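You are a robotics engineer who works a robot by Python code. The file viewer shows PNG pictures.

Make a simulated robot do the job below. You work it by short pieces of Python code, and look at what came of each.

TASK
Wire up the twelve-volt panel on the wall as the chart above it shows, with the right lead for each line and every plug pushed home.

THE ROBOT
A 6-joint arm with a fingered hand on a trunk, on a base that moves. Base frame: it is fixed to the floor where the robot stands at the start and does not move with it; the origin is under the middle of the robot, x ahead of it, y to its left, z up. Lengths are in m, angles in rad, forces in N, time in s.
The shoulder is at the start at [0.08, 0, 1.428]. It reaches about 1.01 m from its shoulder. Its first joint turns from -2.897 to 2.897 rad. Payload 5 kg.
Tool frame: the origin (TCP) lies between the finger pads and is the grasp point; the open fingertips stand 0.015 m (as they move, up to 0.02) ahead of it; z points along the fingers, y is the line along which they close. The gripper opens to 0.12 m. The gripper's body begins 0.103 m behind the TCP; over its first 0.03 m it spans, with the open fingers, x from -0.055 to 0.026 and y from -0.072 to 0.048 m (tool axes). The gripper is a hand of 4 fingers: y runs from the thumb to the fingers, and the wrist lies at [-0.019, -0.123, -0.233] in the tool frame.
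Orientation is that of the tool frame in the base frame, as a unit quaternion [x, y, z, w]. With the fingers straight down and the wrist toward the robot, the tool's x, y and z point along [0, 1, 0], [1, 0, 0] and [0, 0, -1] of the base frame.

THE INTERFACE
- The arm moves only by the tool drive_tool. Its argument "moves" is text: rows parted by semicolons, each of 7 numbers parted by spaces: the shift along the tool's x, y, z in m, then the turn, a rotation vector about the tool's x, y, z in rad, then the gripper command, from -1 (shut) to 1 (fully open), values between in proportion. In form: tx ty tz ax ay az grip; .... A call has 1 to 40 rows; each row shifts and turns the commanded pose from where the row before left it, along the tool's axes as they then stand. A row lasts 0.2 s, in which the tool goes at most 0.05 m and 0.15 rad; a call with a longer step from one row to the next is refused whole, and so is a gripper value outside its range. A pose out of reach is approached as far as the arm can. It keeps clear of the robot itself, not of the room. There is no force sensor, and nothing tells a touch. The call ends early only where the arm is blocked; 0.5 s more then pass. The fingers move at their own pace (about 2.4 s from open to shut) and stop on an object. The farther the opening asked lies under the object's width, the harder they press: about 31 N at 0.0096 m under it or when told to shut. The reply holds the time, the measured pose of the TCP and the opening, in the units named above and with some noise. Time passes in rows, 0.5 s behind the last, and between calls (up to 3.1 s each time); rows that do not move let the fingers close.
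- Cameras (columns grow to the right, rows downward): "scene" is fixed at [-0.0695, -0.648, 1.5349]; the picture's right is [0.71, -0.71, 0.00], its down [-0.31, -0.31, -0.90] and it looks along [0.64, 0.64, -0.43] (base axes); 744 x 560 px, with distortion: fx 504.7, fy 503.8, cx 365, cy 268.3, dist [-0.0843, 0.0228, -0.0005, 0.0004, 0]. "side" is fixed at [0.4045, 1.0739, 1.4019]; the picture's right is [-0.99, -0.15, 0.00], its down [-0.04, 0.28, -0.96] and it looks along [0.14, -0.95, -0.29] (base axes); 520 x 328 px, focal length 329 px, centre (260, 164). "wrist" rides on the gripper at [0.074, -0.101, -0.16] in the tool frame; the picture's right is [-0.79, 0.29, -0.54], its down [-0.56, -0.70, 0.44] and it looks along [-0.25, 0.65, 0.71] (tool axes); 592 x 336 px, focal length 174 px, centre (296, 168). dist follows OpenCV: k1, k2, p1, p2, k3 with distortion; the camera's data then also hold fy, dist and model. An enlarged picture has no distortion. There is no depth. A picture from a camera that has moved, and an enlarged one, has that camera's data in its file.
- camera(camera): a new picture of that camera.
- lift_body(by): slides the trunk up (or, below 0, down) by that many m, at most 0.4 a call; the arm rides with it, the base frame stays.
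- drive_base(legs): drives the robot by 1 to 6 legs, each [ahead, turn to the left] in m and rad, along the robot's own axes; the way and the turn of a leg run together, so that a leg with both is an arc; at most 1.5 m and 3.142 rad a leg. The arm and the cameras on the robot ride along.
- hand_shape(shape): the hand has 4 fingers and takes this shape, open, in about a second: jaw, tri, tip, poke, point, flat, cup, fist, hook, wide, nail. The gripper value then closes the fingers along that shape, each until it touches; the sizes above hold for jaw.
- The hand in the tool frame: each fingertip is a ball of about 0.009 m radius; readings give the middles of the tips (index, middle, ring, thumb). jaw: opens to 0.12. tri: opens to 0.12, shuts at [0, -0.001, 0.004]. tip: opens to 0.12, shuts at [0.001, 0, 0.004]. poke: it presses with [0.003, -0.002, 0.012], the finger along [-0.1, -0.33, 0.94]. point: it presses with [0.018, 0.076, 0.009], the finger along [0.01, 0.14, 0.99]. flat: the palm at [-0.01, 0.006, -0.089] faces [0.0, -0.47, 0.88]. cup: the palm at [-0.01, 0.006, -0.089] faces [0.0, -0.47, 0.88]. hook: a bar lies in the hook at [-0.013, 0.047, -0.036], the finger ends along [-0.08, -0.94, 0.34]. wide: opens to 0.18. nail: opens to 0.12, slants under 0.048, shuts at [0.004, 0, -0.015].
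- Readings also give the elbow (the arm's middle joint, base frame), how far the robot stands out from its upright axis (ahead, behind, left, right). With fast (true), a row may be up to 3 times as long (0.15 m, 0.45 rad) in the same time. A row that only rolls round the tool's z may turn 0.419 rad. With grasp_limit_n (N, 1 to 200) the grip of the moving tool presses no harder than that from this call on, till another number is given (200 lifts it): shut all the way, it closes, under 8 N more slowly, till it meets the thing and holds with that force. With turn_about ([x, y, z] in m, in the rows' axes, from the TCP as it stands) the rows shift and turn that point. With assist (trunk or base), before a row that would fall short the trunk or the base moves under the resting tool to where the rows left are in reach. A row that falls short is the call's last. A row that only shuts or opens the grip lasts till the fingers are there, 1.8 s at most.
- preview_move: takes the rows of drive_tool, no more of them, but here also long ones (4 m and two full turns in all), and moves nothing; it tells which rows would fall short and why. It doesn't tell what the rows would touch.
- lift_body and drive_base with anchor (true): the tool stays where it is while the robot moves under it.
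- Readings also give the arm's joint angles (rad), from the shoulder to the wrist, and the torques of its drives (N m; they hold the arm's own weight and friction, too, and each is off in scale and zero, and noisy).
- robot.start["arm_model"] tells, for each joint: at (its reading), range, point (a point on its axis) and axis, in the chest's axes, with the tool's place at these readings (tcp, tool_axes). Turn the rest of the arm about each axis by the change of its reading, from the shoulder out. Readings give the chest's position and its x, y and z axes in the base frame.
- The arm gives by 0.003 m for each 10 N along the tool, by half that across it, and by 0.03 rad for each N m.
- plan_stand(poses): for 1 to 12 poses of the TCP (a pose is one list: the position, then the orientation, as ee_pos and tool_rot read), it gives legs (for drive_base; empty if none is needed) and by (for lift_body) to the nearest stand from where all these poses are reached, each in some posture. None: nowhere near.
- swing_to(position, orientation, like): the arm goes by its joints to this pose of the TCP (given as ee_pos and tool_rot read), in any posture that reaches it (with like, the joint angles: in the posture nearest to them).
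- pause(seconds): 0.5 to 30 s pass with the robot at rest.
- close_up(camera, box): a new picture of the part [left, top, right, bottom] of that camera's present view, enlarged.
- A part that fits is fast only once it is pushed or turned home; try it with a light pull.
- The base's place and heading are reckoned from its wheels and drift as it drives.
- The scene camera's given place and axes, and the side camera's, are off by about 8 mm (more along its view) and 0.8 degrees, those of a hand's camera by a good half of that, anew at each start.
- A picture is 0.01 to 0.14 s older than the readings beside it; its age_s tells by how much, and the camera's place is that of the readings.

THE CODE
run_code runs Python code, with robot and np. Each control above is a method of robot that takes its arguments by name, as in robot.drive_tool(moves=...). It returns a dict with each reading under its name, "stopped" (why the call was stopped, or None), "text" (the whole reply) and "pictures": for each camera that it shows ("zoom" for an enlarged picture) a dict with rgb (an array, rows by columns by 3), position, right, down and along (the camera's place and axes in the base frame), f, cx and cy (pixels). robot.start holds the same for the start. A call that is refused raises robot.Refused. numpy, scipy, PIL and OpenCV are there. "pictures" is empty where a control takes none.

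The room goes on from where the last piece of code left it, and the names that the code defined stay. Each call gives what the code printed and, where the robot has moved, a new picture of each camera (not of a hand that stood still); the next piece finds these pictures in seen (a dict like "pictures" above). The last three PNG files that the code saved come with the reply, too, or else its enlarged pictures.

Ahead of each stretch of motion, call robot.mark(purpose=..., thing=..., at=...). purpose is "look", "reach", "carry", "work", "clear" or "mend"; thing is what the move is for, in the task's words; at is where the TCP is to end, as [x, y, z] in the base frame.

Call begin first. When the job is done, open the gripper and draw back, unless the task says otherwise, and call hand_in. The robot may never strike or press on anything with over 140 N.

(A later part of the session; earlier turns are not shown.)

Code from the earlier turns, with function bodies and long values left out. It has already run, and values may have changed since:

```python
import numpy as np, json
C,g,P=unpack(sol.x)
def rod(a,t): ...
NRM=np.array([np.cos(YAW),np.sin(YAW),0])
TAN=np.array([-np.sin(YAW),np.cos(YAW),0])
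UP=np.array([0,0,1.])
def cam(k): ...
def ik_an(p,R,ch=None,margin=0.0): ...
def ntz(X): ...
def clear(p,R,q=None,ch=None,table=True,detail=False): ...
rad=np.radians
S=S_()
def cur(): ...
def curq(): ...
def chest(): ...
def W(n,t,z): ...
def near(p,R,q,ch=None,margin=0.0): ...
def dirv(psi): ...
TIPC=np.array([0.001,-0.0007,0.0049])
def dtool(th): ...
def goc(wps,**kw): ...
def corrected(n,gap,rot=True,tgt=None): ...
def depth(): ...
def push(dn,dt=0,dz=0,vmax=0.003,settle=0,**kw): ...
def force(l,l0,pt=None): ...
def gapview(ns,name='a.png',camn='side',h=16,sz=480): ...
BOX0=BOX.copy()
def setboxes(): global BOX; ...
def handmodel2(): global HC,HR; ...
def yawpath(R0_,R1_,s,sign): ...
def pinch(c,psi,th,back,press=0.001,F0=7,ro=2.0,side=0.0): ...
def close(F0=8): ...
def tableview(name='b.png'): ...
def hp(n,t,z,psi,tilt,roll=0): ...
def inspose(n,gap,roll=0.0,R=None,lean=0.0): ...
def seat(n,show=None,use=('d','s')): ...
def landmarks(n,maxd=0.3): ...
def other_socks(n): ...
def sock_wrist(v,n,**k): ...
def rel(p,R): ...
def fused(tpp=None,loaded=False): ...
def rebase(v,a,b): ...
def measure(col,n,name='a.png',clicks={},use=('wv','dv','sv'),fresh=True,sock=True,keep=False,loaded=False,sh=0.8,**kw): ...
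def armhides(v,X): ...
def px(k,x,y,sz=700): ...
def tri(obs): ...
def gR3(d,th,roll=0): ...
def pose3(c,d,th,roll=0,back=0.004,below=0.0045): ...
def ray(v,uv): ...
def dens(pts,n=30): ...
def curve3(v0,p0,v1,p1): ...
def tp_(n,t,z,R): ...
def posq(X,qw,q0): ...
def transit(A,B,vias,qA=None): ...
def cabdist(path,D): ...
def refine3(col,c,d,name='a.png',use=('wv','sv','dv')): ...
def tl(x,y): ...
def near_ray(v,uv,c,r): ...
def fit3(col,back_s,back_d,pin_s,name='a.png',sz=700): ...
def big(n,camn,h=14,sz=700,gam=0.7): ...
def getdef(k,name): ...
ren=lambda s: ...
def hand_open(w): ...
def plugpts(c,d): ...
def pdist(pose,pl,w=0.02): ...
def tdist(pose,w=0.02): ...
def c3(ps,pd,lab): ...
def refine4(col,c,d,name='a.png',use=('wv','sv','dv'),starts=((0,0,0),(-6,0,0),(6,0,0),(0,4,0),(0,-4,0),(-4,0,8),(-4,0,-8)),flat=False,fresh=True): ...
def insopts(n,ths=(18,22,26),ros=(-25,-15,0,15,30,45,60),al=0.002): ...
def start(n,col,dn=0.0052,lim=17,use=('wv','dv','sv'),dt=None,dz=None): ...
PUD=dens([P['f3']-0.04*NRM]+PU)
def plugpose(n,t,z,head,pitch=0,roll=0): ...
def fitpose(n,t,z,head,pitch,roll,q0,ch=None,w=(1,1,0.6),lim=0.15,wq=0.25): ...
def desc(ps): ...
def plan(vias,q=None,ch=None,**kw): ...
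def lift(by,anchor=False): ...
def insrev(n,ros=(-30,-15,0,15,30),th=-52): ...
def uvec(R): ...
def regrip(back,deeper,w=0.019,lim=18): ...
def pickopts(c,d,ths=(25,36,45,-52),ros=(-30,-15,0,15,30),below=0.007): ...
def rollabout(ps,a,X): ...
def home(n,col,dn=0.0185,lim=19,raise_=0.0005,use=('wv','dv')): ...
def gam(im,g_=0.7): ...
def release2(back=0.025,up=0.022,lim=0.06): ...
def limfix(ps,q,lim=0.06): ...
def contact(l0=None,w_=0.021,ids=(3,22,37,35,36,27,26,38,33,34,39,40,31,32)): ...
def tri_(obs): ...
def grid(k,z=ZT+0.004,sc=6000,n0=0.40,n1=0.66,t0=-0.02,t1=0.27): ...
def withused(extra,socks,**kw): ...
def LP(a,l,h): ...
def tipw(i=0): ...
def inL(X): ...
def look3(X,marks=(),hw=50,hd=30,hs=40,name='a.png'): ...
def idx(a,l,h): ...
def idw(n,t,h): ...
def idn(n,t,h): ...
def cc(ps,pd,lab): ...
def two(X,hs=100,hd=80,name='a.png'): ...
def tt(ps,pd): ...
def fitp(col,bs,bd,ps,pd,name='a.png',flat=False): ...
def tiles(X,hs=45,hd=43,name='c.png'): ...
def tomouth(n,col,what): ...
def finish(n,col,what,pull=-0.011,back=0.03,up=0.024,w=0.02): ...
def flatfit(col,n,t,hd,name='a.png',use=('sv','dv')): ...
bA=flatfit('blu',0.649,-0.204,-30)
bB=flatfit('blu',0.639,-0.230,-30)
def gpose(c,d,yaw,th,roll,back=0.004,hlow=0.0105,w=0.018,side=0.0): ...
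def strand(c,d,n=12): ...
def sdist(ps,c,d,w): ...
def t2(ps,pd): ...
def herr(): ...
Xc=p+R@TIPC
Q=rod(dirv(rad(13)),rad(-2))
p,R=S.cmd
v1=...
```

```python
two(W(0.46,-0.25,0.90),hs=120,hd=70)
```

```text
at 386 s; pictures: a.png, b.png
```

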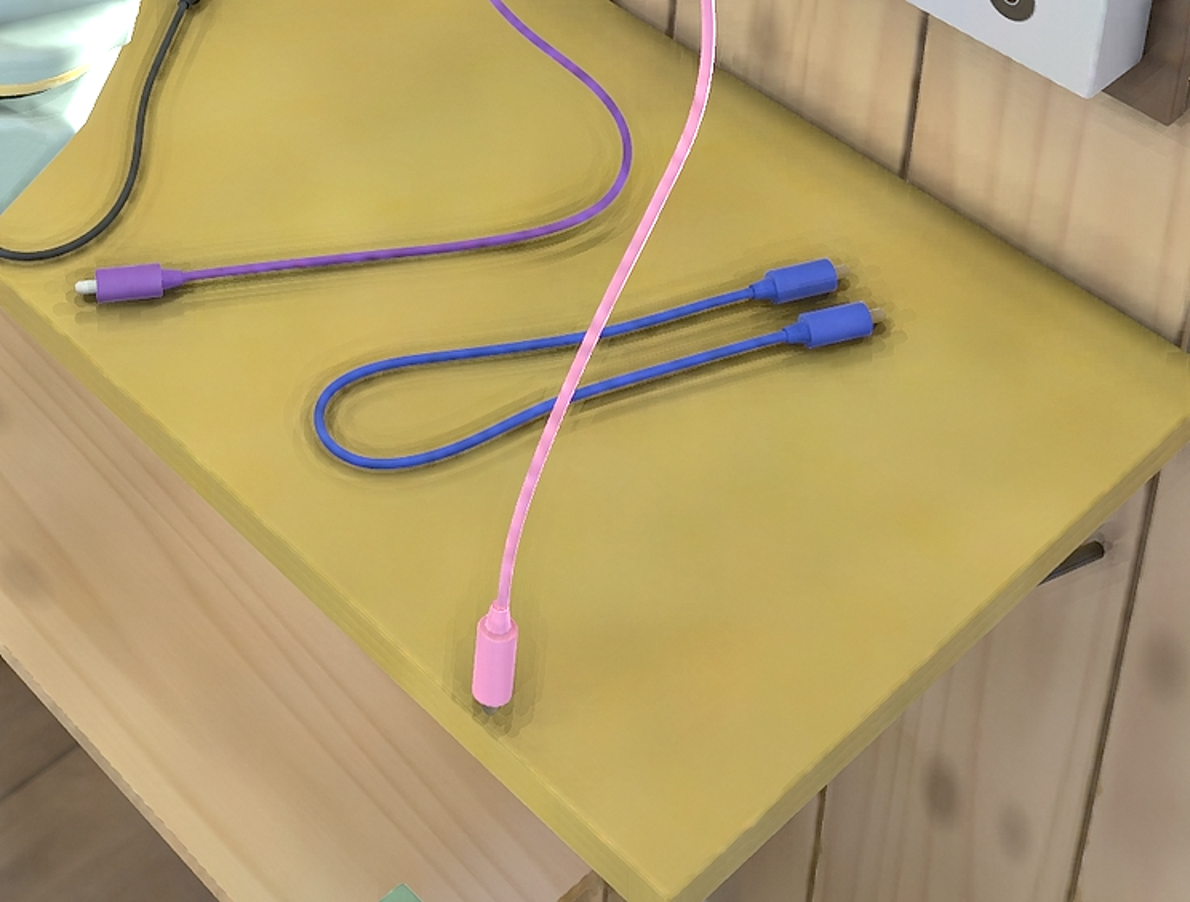

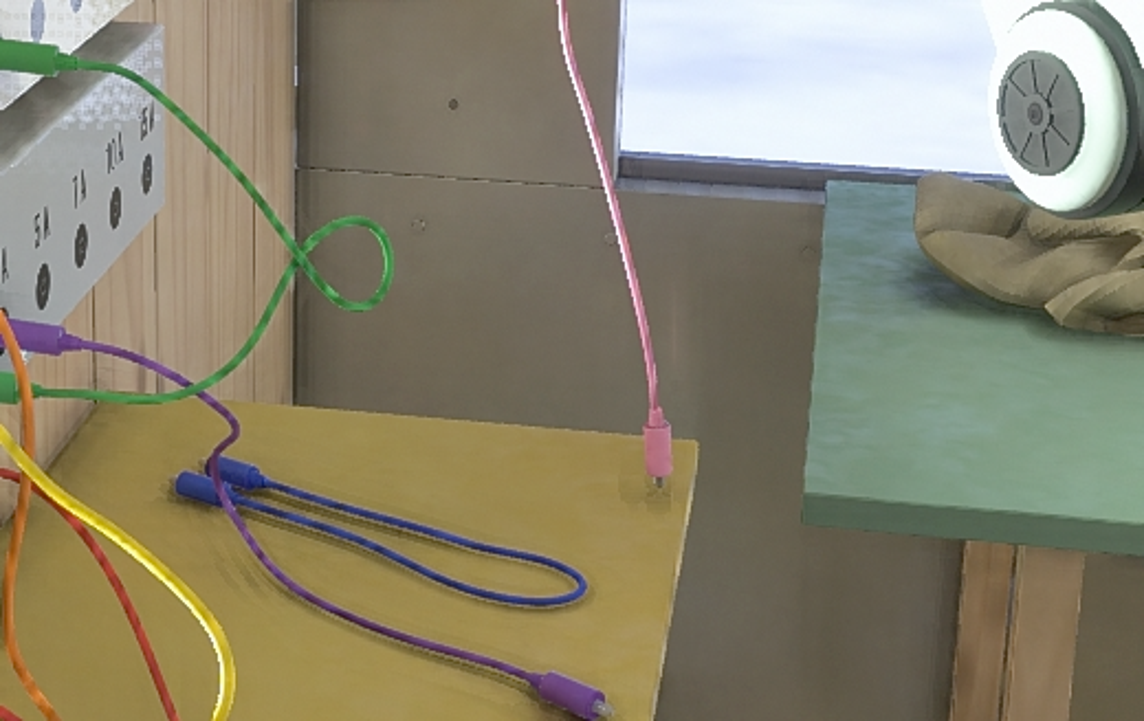

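```python
print('pin',ntz(t2((491,713),(659,488))),'rear',ntz(t2((498,622),(657,425))),'mid',ntz(t2((600,325),(612,215))))
two(W(0.46,-0.25,0.90),hs=120,hd=70)
f=measure('pin',None,use=('wv','dv'),sock=False,name='c.png')
```

```text
pin [ 0.4063 -0.2647  0.8225] rear [ 0.41   -0.2614  0.8606] mid [ 0.4428 -0.2675  0.9762]
others []
dir [0.644 0.57  0.51 ] hand err [-0.6 -0.1  0.2] n [98, 61] sd tip [0.26 0.81 0.2 ] tip-sock mm None
plug centre from tips mm: along 4.5 side 0.5 below 6.2 tips apart 26.5 tilt 23.2
at 388 s; pictures: a.png, b.png, c.png
```

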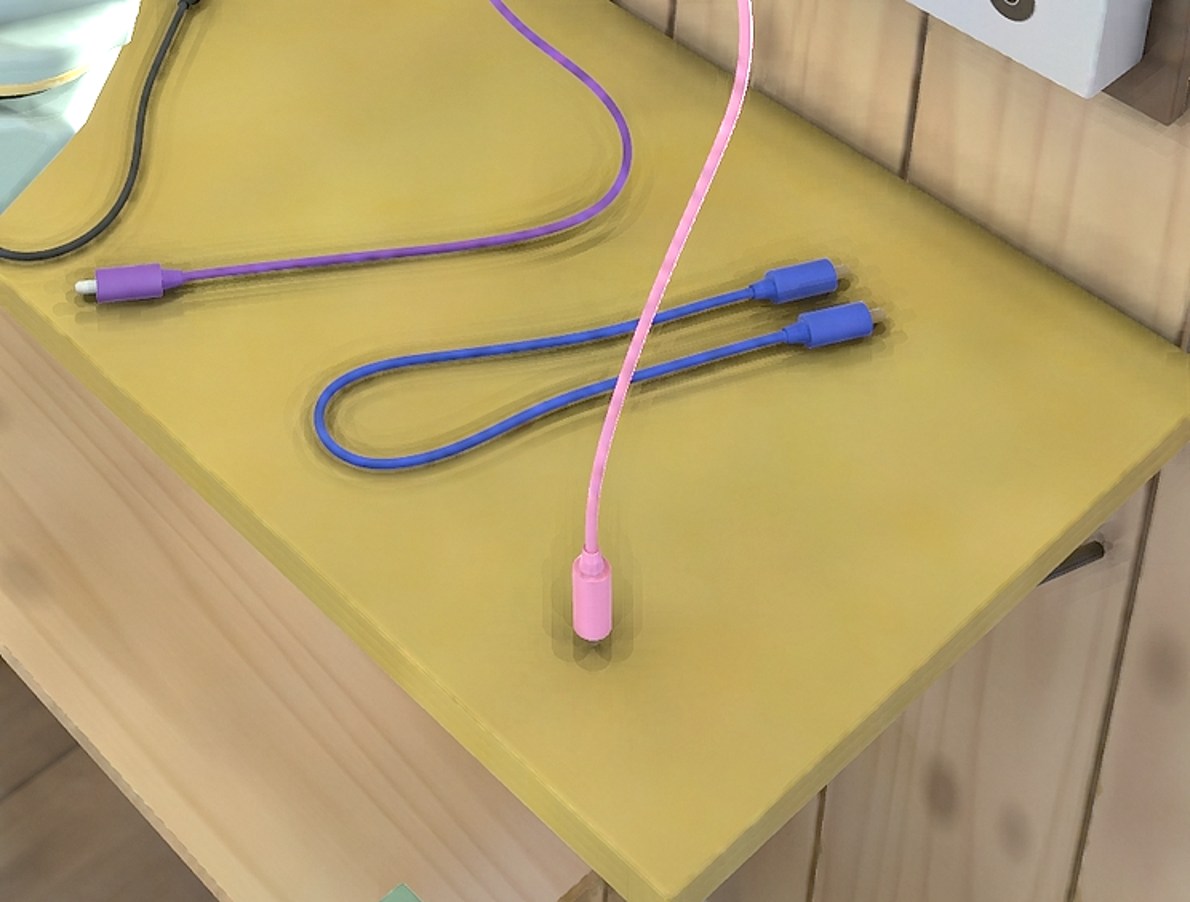

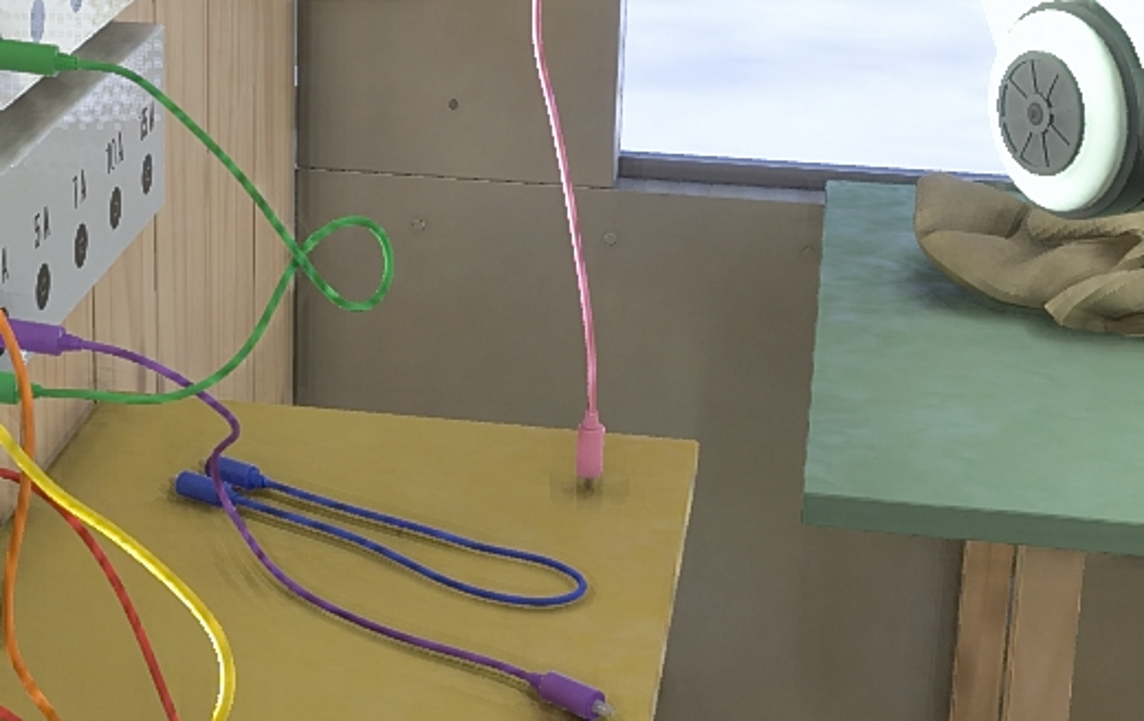

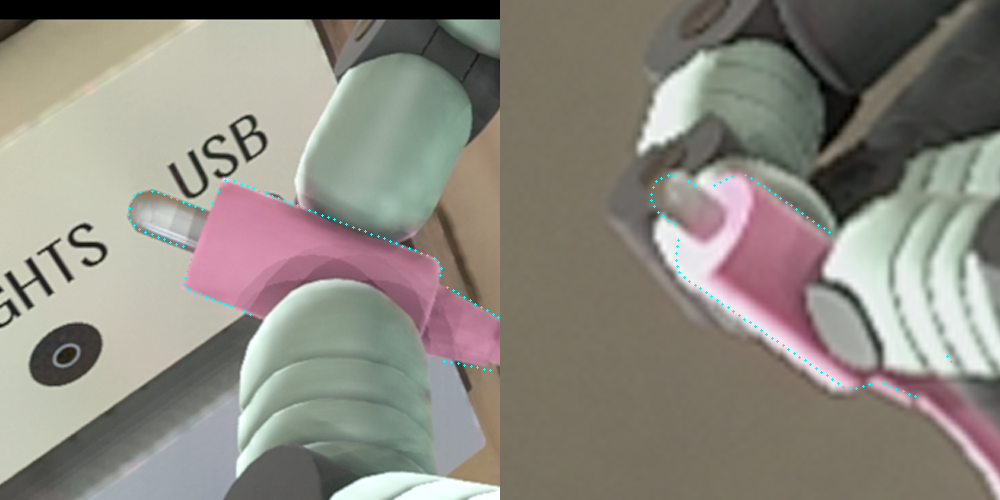

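```python
def insscan(n,ros=(0,15,25,35,45,55,65),leans=(0,3),extra=0.003):
    for le in leans:
        s=''
        for ro in ros:
            T=inspose(n,-0.0097-extra,roll=rad(ro),lean=rad(le));sol=[q for q in ik_an(*T,chest(),0.05) if q[5]<0]
            s+=f' | {ro}: '+('-' if not sol else '%.0f(%d,%d)'%(lambda c:(c[0]*1000,*c[1]))(clear(*T,sol[0],chest(),detail=True)))
        print(n,'lean',le,s)
insscan('f15');print(BOX0.round(3))
```

```text
f15 lean 0  | 0: -3(3,1) | 15: -3(3,1) | 25: -3(3,1) | 35: -2(3,1) | 45: 0(3,1) | 55: 7(27,0) | 65: 7(27,0)
f15 lean 3  | 0: 6(27,0) | 15: 6(27,0) | 25: 6(27,0) | 35: 6(27,0) | 45: 6(27,0) | 55: 6(27,0) | 65: 6(27,0)
[[ 0.693  1.    -0.295  0.198  0.957  1.061]
 [ 0.693  1.    -0.295  0.11   1.087  1.19 ]
 [ 0.693  1.     0.26   0.447  0.957  1.061]
 [ 0.693  1.     0.195  0.491  1.082  1.19 ]
 [ 0.73   1.    -0.32   0.51   0.94   1.21 ]
 [ 0.742  1.    -2.     2.     0.     3.   ]
 [ 0.39   1.    -0.355  0.547  0.791  0.82 ]
 [ 0.65   1.     0.55   0.85   0.86   1.12 ]]
at 388 s; pictures: none, as the robot has not moved
```

```python
T=inspose('f15',0.018,roll=rad(8),lean=rad(2));pre=(T[0]-0.028*NRM-0.008*TAN+0.002*UP,T[1])
v2=plan([(0.507,-0.20,1.281,40,30,0),(0.512,-0.215,1.24,36,24,0),(0.535,-0.295,1.17,32,10,2),(0.57,-0.335,1.075,24,3,6),(0.602,-0.30,1.005,8,2,8)])
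goc(v2+[pre,T],vmax=0.026,wmax=0.10)
f=measure('pin','f15')
tableview('b.png')
```

```text
[ 0.507 -0.2    1.281] head 39 pitch 36 roll 4 [ 1.01  0.38  2.42  0.94 -1.83  0.95]
[ 0.512 -0.215  1.24 ] head 35 pitch 30 roll 3 [ 0.96  0.32  2.42  0.77 -1.81  0.86]
[ 0.535 -0.295  1.17 ] head 30 pitch 16 roll 3 [ 0.93  0.36  2.21  0.49 -1.78  0.63]
[ 0.57  -0.335  1.075] head 22 pitch 9 roll 6 [ 0.85  0.34  1.97  0.25 -1.6   0.62]
[ 0.602 -0.3    1.005] head 6 pitch 8 roll 9 [ 0.65  0.24  1.9  -0.05 -1.44  0.98]
rows 21 max joint step 0.13 limit margin 0.13 clearance 0.035 (row,sphere,box (20, 3, 1)) q_end [ 0.43  0.32  0.    1.75 -0.32 -1.51  1.26]
t=393.1 ntz [ 0.6485 -0.2577  0.972 ] open 0.0063 err mm [-1.7 -0.6 -1.7] rot [ 2. -3. -3.] tips [0.0044, 0.0118, -0.0151] [0.0025, -0.0134, -0.0157]
socket in wrist view (array([4.5, 8.7]), 0.53) others ['f10']
dir [0.999 0.006 0.043] hand err [ 1.2 -1.1  0.5] n [81, 45] sd tip [0.1  0.2  0.13] tip-sock mm [-17.3  -1.7  -0.5]
plug centre from tips mm: along 4.8 side -0.6 below 6.2 tips apart 25.3 tilt 22.6
at 393 s; pictures: scene, wrist, side, a.png, b.png
```

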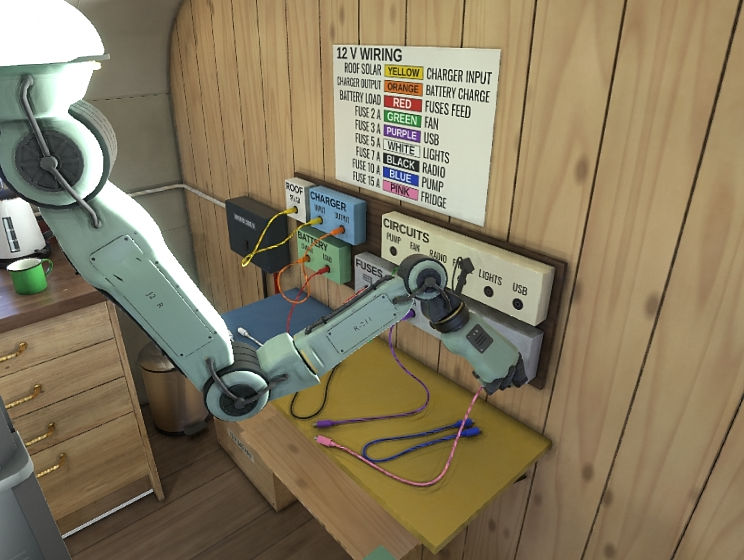

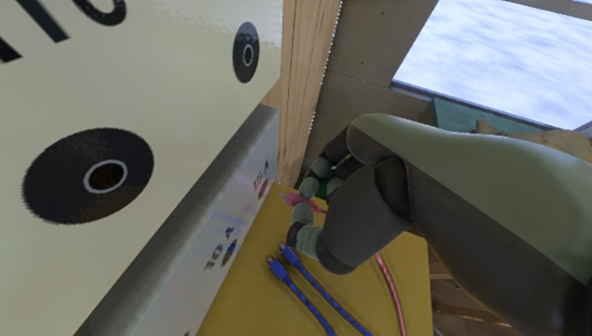

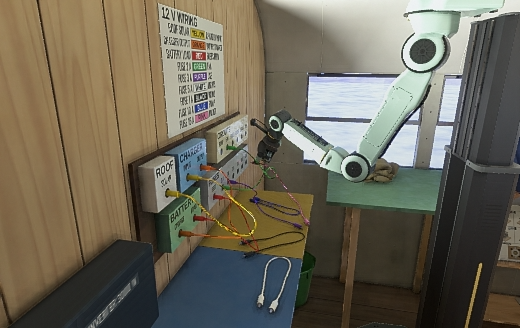

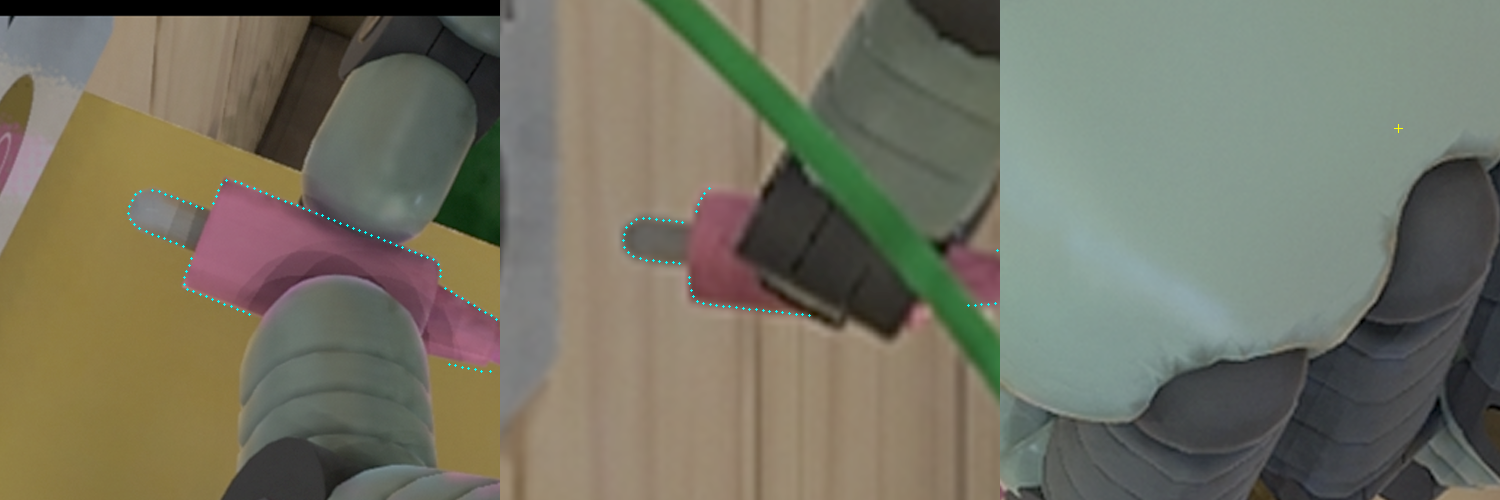

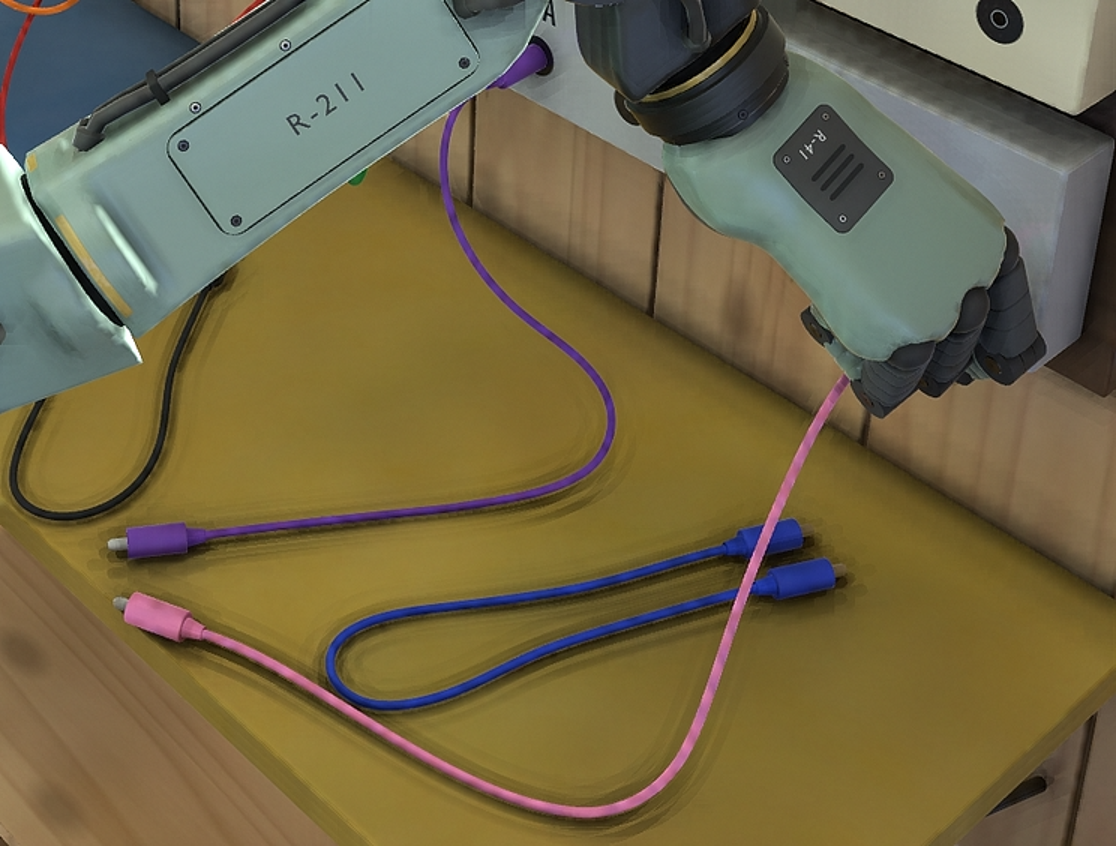

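```python
def tomouth(n,col,what,pitch=0.0,yaw=0.0,extra=0.0137):
    T=corrected(n,0.002,tgt=NRM+np.tan(rad(pitch))*UP+np.tan(rad(yaw))*TAN)
    q=near(*T,curq());print('q',None if q is None else q.round(2),'clear at home',clear(T[0]+extra*NRM,T[1],q,chest(),detail=True))
    robot.mark(purpose='work',thing=what,at=(T[0]+0.012*NRM).round(3).tolist())
    goc([T],vmax=0.008,ramp=1,settle=0)
    return measure(col,n,keep=True)
f=tomouth('f15','pin','pink lead: push the plug home in FUSE 15 A',pitch=2.6,yaw=1.2)
```

```text
q [ 0.43  0.35  0.    1.71 -0.32 -1.49  1.26] clear at home (np.float64(0.0075964047426375775), (np.int64(3), np.int64(1)))
rows 2 max joint step 0.02 limit margin 0.51 clearance 0.021 (row,sphere,box (1, 3, 1)) q_end [ 0.43  0.35  0.    1.71 -0.32 -1.49  1.26]
t=394.0 ntz [ 0.6636 -0.2552  0.9735] open 0.0063 err mm [-2.   0.6 -0.6] rot [ 3.  1. -8.] tips [0.0044, 0.0118, -0.0151] [0.0025, -0.0134, -0.0157]
socket in wrist view (array([5.1, 6.3]), 0.34) others []
dir [0.999 0.016 0.043] hand err [ 1.2 -0.6  0.3] n [81, 46, 82, 47] sd tip [0.1  0.21 0.13] tip-sock mm [-2.   1.   0.4]
plug centre from tips mm: along 4.8 side -0.6 below 6.2 tips apart 25.3 tilt 22.5
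at 394 s; pictures: scene, wrist, side, a.png
```

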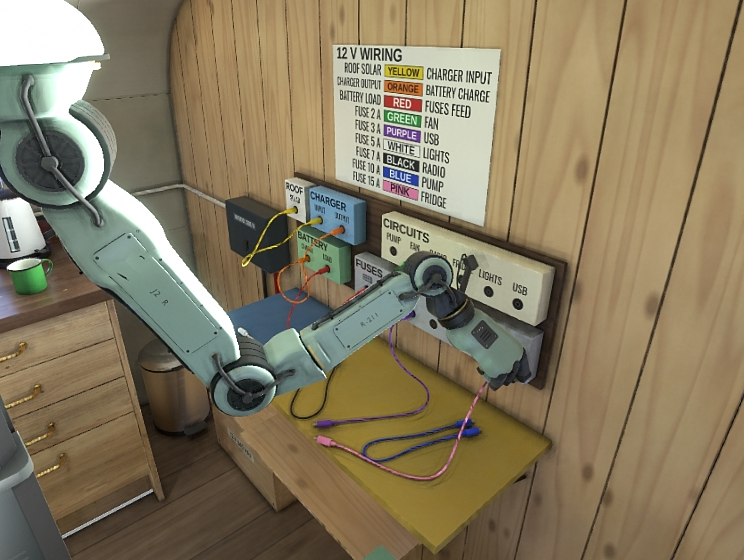

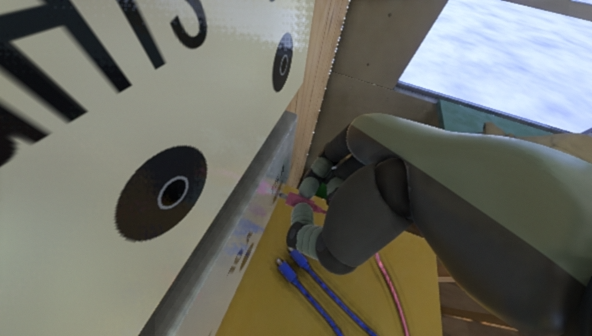

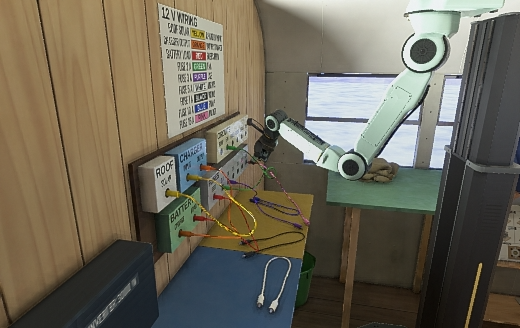

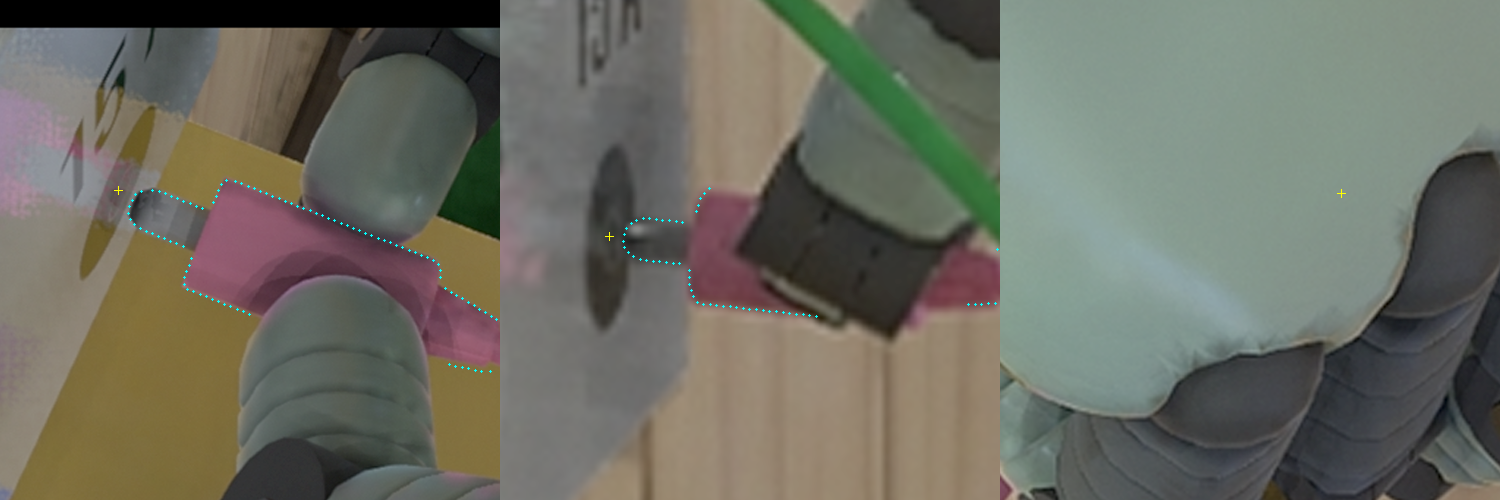

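```python
f=home('f15','pin',dn=0.0175,raise_=0.001)
```

```text
rows 7 max joint step 0.01 limit margin 0.52 clearance 0.002 (row,sphere,box (6, 3, 1)) q_end [ 0.41  0.39  0.    1.64 -0.33 -1.47  1.28]
t=395.9 ntz [ 0.6765 -0.2577  0.9741] open 0.0057 err mm [-8.5 -1.  -0.6] rot [  2.   1. -12.] tips [0.0053, 0.0118, -0.0138] [-0.0003, -0.0134, -0.0176]
force [16.1 -0.2 -0. ]
others []
dir [0.995 0.099 0.031] hand err [-0.5 -0.3  0.5] n [48, 35] sd tip [0.27 0.92 0.36] tip-sock mm [5.1 1.  0.6]
plug centre from tips mm: along 2.8 side -0.6 below 5.3 tips apart 26.1 tilt 23.9
at 396 s; pictures: scene, wrist, side, b.png, a.png
```

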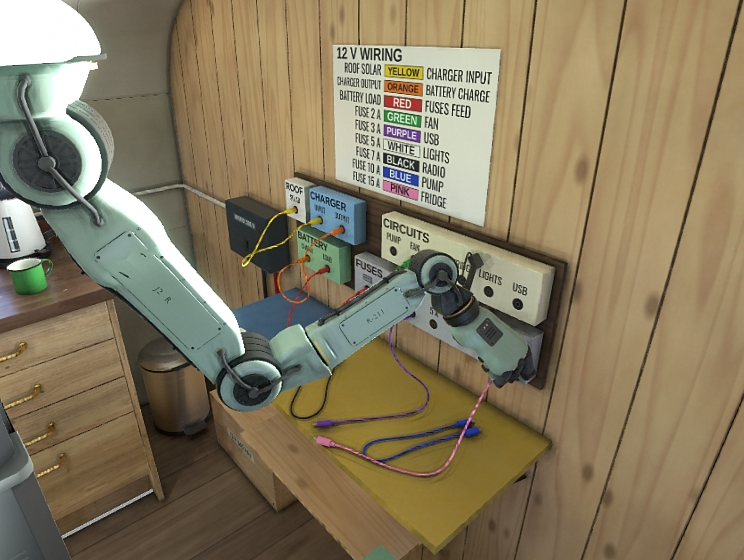

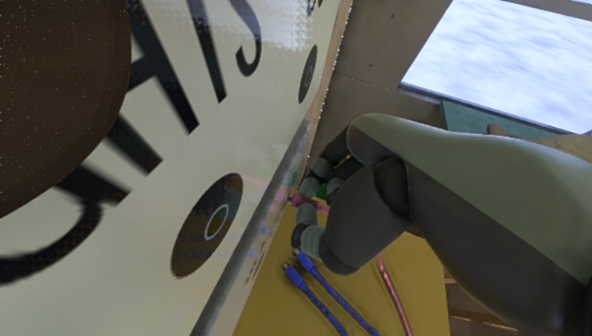

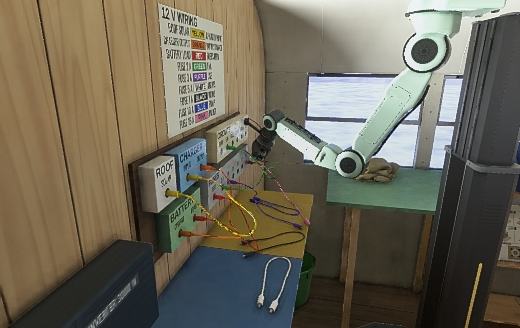

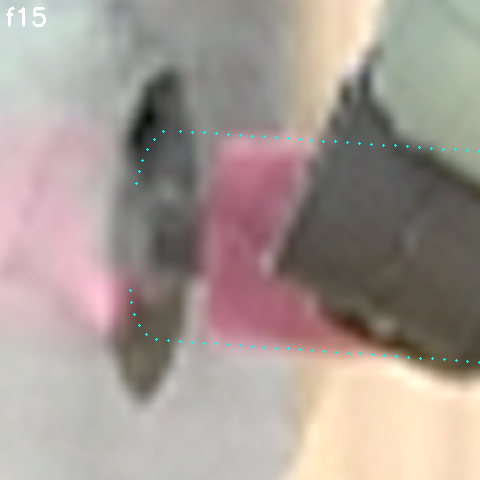

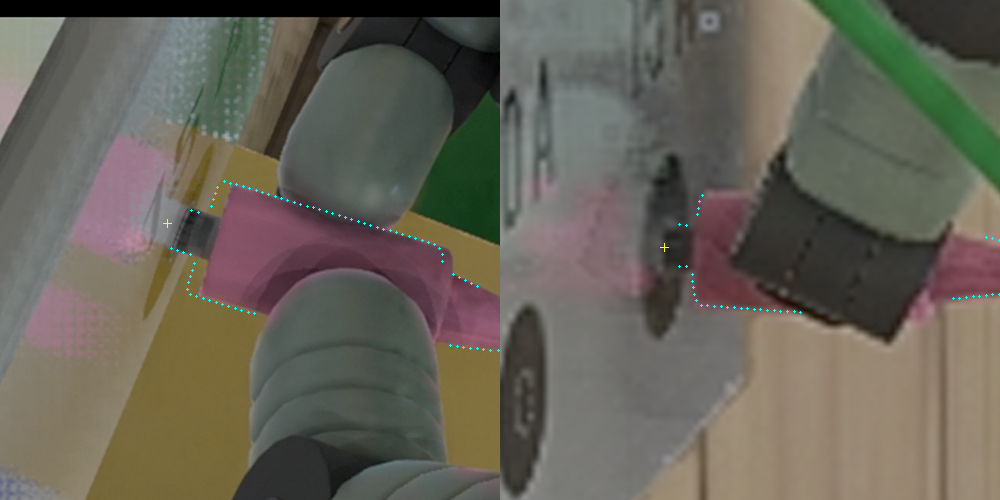

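```python
push(0.0,0.003,0.0003,vmax=0.002)
print('force',force(S.log[-1],S.L0)[0])
f=measure('pin','f15',loaded=True,sock=False,use=('wv','dv'));gapview(['f15'],name='b.png')
```

```text
rows 2 max joint step 0.02 limit margin 0.54 clearance 0.002 (row,sphere,box (0, 3, 1)) q_end [ 0.41  0.4   0.    1.63 -0.33 -1.47  1.28]
t=396.5 ntz [ 0.6801 -0.2551  0.9745] open 0.0057 err mm [-4.9 -1.3 -0.5] rot [  2.   1. -12.] tips [0.0053, 0.0118, -0.0138] [0.0019, -0.0128, -0.0174]
force [7.4 2.9 0.8]
others []
dir [0.999 0.02  0.027] hand err [1.5 0.3 0.2] n [59, 37] sd tip [0.28 0.95 0.4 ] tip-sock mm [10.5  2.4  1. ]
plug centre from tips mm: along 1.6 side -0.7 below 5.8 tips apart 25.1 tilt 23.5
at 397 s; pictures: scene, wrist, side, a.png, b.png
```

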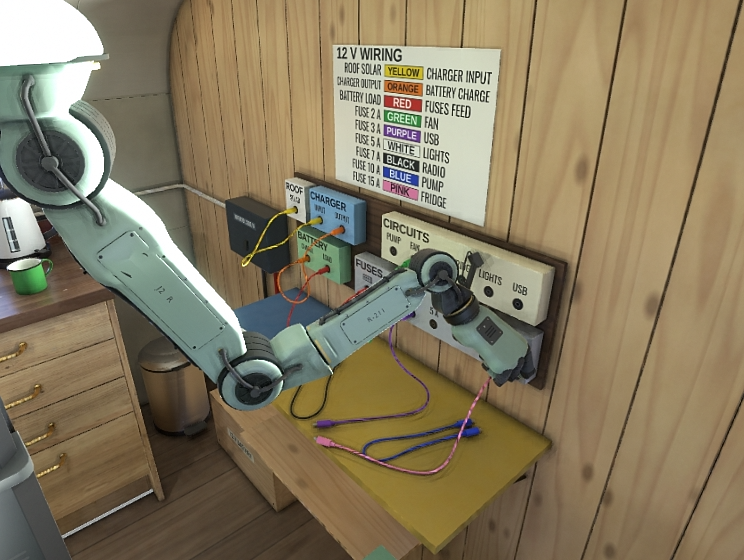

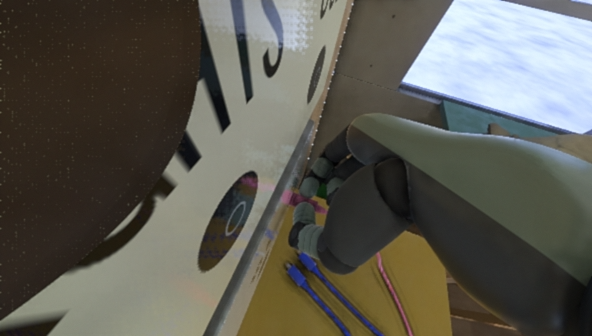

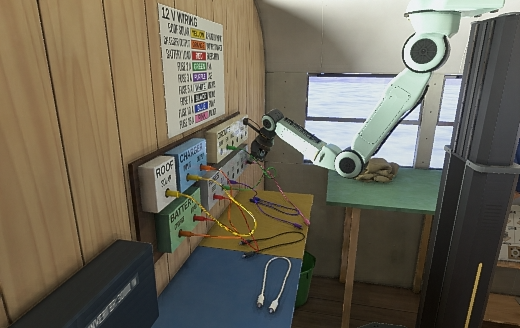

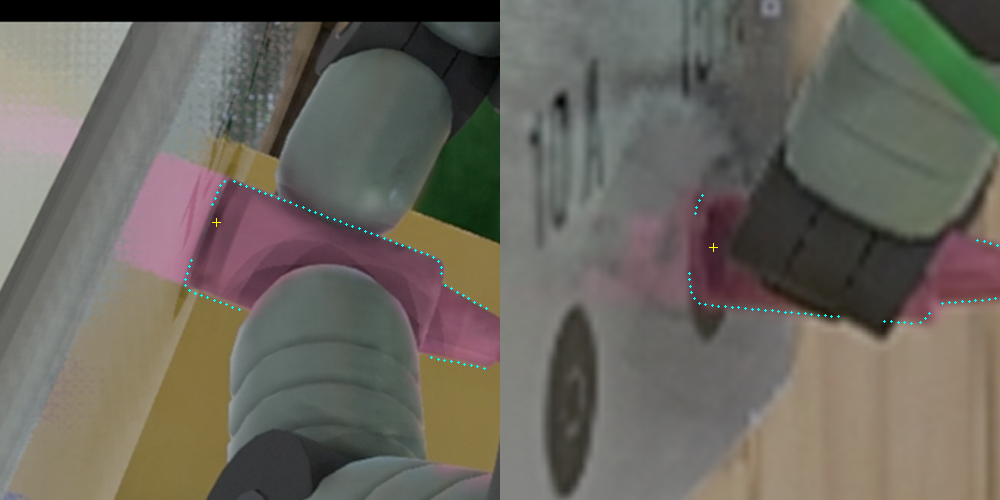

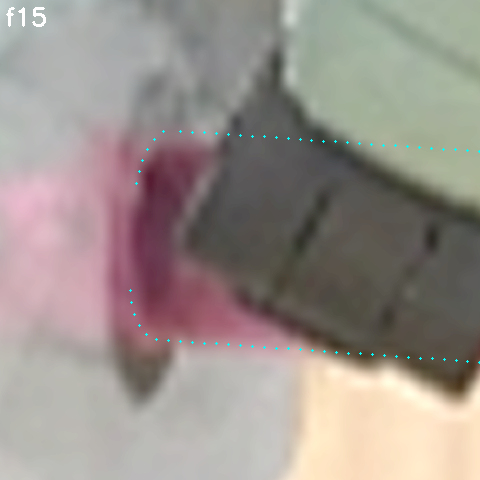

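```python
push(0.0015,-0.0007,0);print('force',force(S.log[-1],S.L0)[0])
S.dt=dtool(rad(24));S.th=rad(24)
finish('f15','pin','pink lead: plug in FUSE 15 A',pull=-0.011)
tableview('c.png')
```

```text
rows 1 max joint step 0.02 limit margin 0.54 clearance 0.000 (row,sphere,box (0, 3, 1)) q_end [ 0.41  0.39  0.    1.64 -0.33 -1.47  1.28]
t=397.1 ntz [ 0.6805 -0.2553  0.9746] open 0.0057 err mm [-6.  -0.9 -0.4] rot [  2.  -3. -13.] tips [0.0053, 0.0118, -0.0138] [0.0019, -0.0128, -0.0174]
force [11.5  1.6  1. ]
rows 4 max joint step 0.01 limit margin 0.53 clearance 0.003 (row,sphere,box (0, 3, 1)) q_end [ 0.42  0.38  0.    1.67 -0.33 -1.48  1.27]
t=398.4 ntz [ 0.6772 -0.2531  0.975 ] open 0.0047 err mm [ 1.6  1.4 -0. ] rot [-2. -5. -5.] tips [0.0053, 0.0118, -0.0138] [0.0044, -0.0131, -0.016]
pull force [-6.5  3.3  0.4]
rows 4 max joint step 0.05 limit margin 0.44 clearance 0.014 (row,sphere,box (0, 3, 1)) q_end [ 0.45  0.33  0.    1.81 -0.31 -1.57  1.22]
t=401.3 ntz [ 0.6451 -0.2557  0.9974] open 0.0209 err mm [-0.1  2.  -1.4] rot [-2. -5. -5.] tips [0.004, 0.0188, -0.014] [0.003, -0.0198, -0.0162]
(np.float64(-1.38), array([ 0.999, -0.005,  0.047]), [102, 0])
at 401 s; pictures: scene, wrist, side, b.png, c.png
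```

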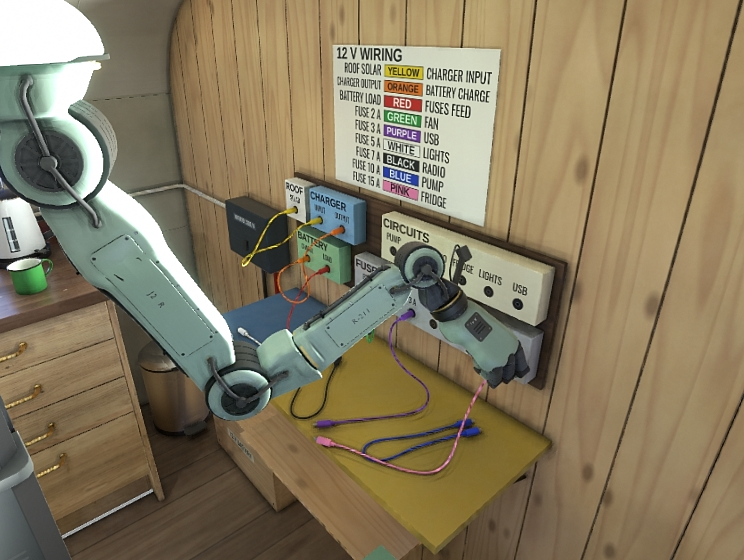

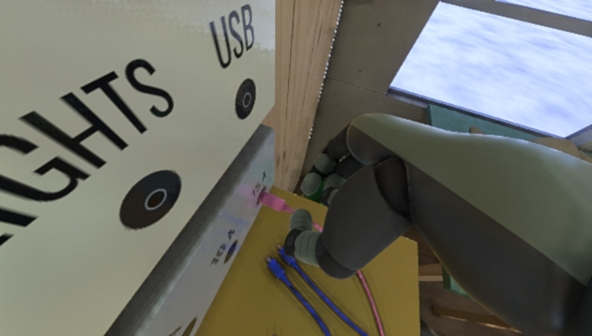

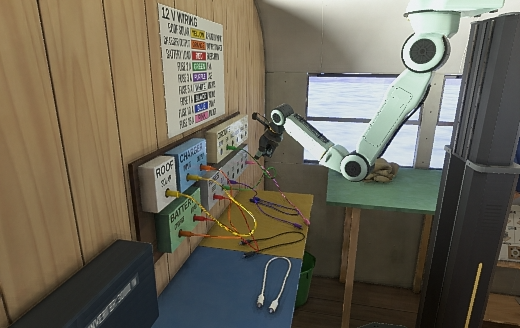

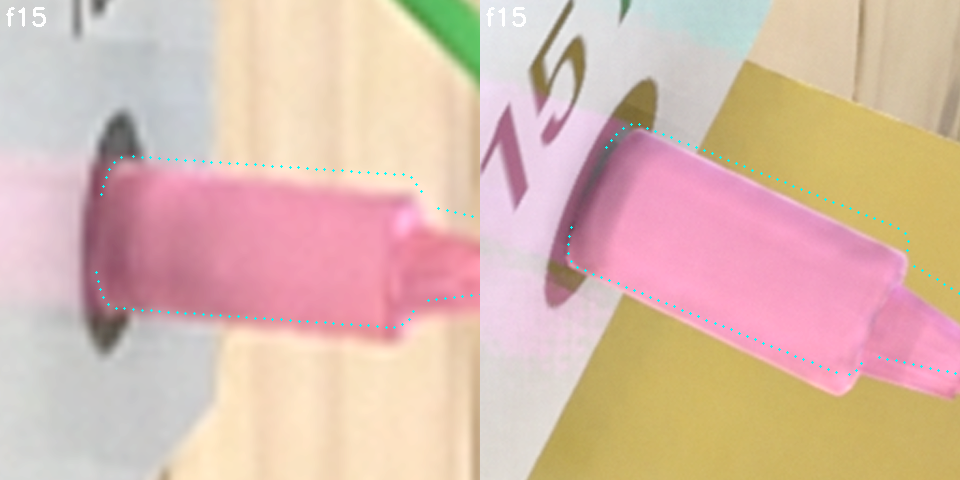

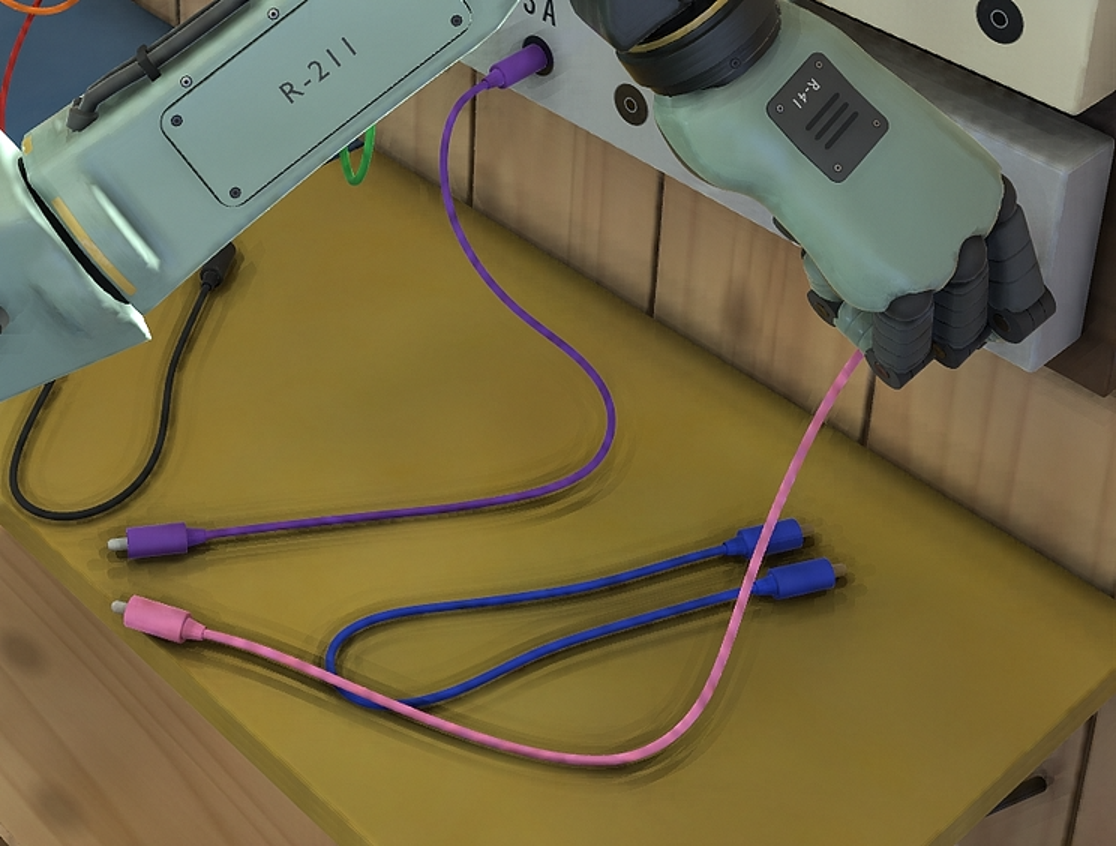

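```python
two(W(0.52,-0.18,0.88),hs=110,hd=60)
```

```text
at 401 s; pictures: a.png, b.png
```

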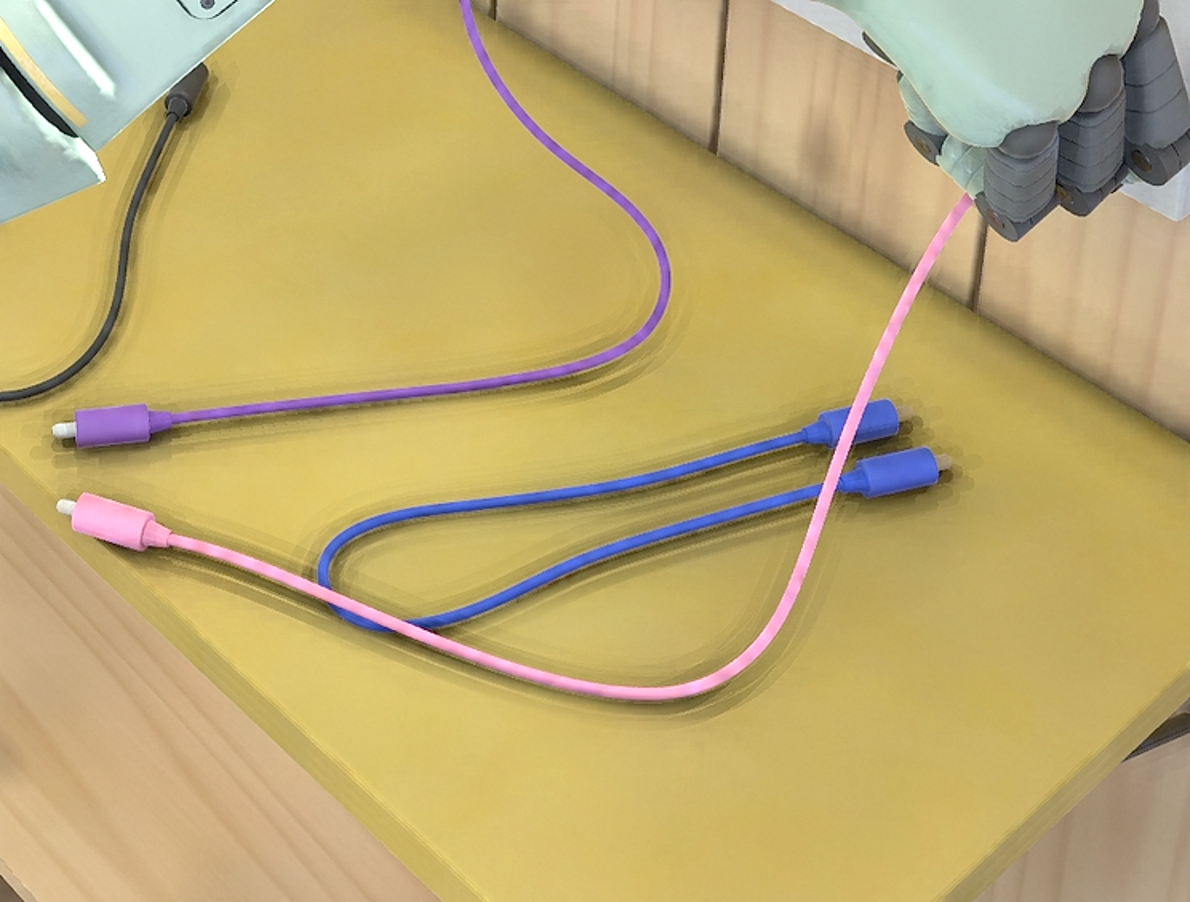

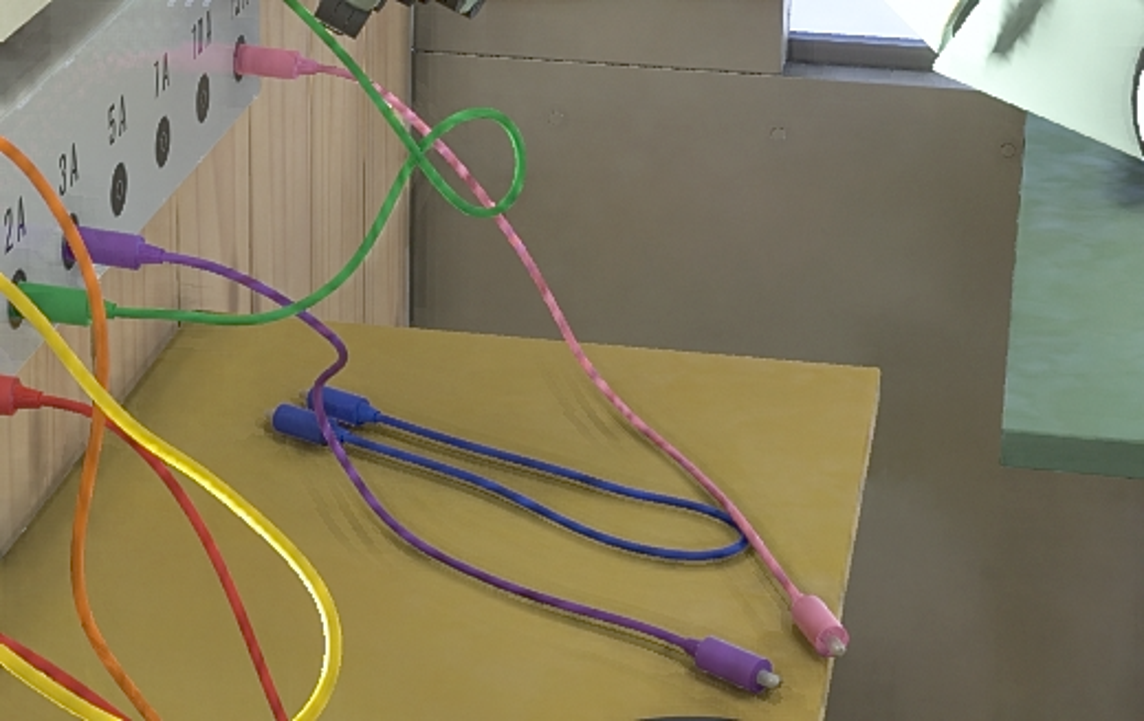

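```python
vs=[cam('sv'),cam('dv')]
pk=cc([(965,205),(915,280),(870,380),(830,490),(795,590),(750,665),(680,692),(560,685),(440,642),(330,597),(240,562),(165,537)],[(330,70),(380,95),(440,145),(490,205),(535,275),(575,350),(620,410),(680,460),(735,515),(770,565),(795,597)],'pink')
pu=cc([(465,5),(490,75),(540,140),(610,190),(660,250),(660,315),(600,358),(450,388),(300,405),(170,420)],[(165,257),(230,272),(290,305),(335,340),(342,362),(320,390),(325,430),(360,490),(420,548),(530,595),(690,645)],'purple')
PKD=dens([P['f15']-0.04*NRM]+pk)
for nm,pl,other in (('right',bB,bA),('left',bA,bB)):
    for yaw in (0,15,28):
        for ro in ((0,8) if nm=='right' else (0,-8)):
            ps=gpose(*pl,yaw,29,ro,w=0.017);q=near(*ps,curq())
            print(nm,yaw,ro,'nb',pdist(ps,other,0.017),'pink',cabdist([ps],PKD),'purple',cabdist([ps],PUD),'box',None if q is None else round(clear(*ps,q,chest(),table=False)*1000))
```

```text
pink [[625, -253, 153, np.float64(0.3)], [601, -253, 134, np.float64(0.1)], [577, -256, 106, np.float64(0.4)], [555, -259, 73, np.float64(0.5)], [538, -262, 41, np.float64(0.2)], [519, -259, 16, np.float64(0.0)], [501, -245, 5, np.float64(0.3)], [475, -213, 1, np.float64(0.3)], [455, -173, 4, np.float64(0.0)], [437, -134, 6, np.float64(0.3)], [423, -100, 7, np.float64(0.1)], [411, -74, 9, np.float64(2.7)]]
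purple [[604, -26, 131, np.float64(0.1)], [598, -48, 112, np.float64(0.1)], [609, -67, 85, np.float64(0.0)], [609, -105, 82, np.float64(0.1)], [622, -122, 56, np.float64(0.1)], [617, -128, 31, np.float64(0.3)], [597, -116, 12, np.float64(0.6)], [547, -81, 3, np.float64(0.3)], [495, -51, 4, np.float64(0.5)], [449, -26, 7, np.float64(0.3)]]
right 0 0 nb (-8.3, 37) pink [0.012] purple [0.011] box 5
right 0 8 nb (-2.3, 36) pink [0.006] purple [0.03] box 15
right 15 0 nb (-8.9, 37) pink [-0.002] purple [0.021] box 33
right 15 8 nb (-2.4, 37) pink [-0.007] purple [0.027] box 38
right 28 0 nb (-6.5, 37) pink [-0.004] purple [0.021] box 59
right 28 8 nb (-0.6, 36) pink [-0.008] purple [0.029] box 58
left 0 0 nb (-6.6, 27) pink [0.034] purple [-0.004] box -2
left 0 -8 nb (-3.9, 35) pink [0.041] purple [-0.02] box -11
left 15 0 nb (-6.9, 27) pink [0.023] purple [0.009] box 27
left 15 -8 nb (-3.2, 35) pink [0.029] purple [-0.001] box 23
left 28 0 nb (-7.7, 27) pink [0.012] purple [0.005] box 52
left 28 -8 nb (-1.8, 27) pink [0.015] purple [0.001] box 54
at 401 s; pictures: none, as the robot has not moved
```

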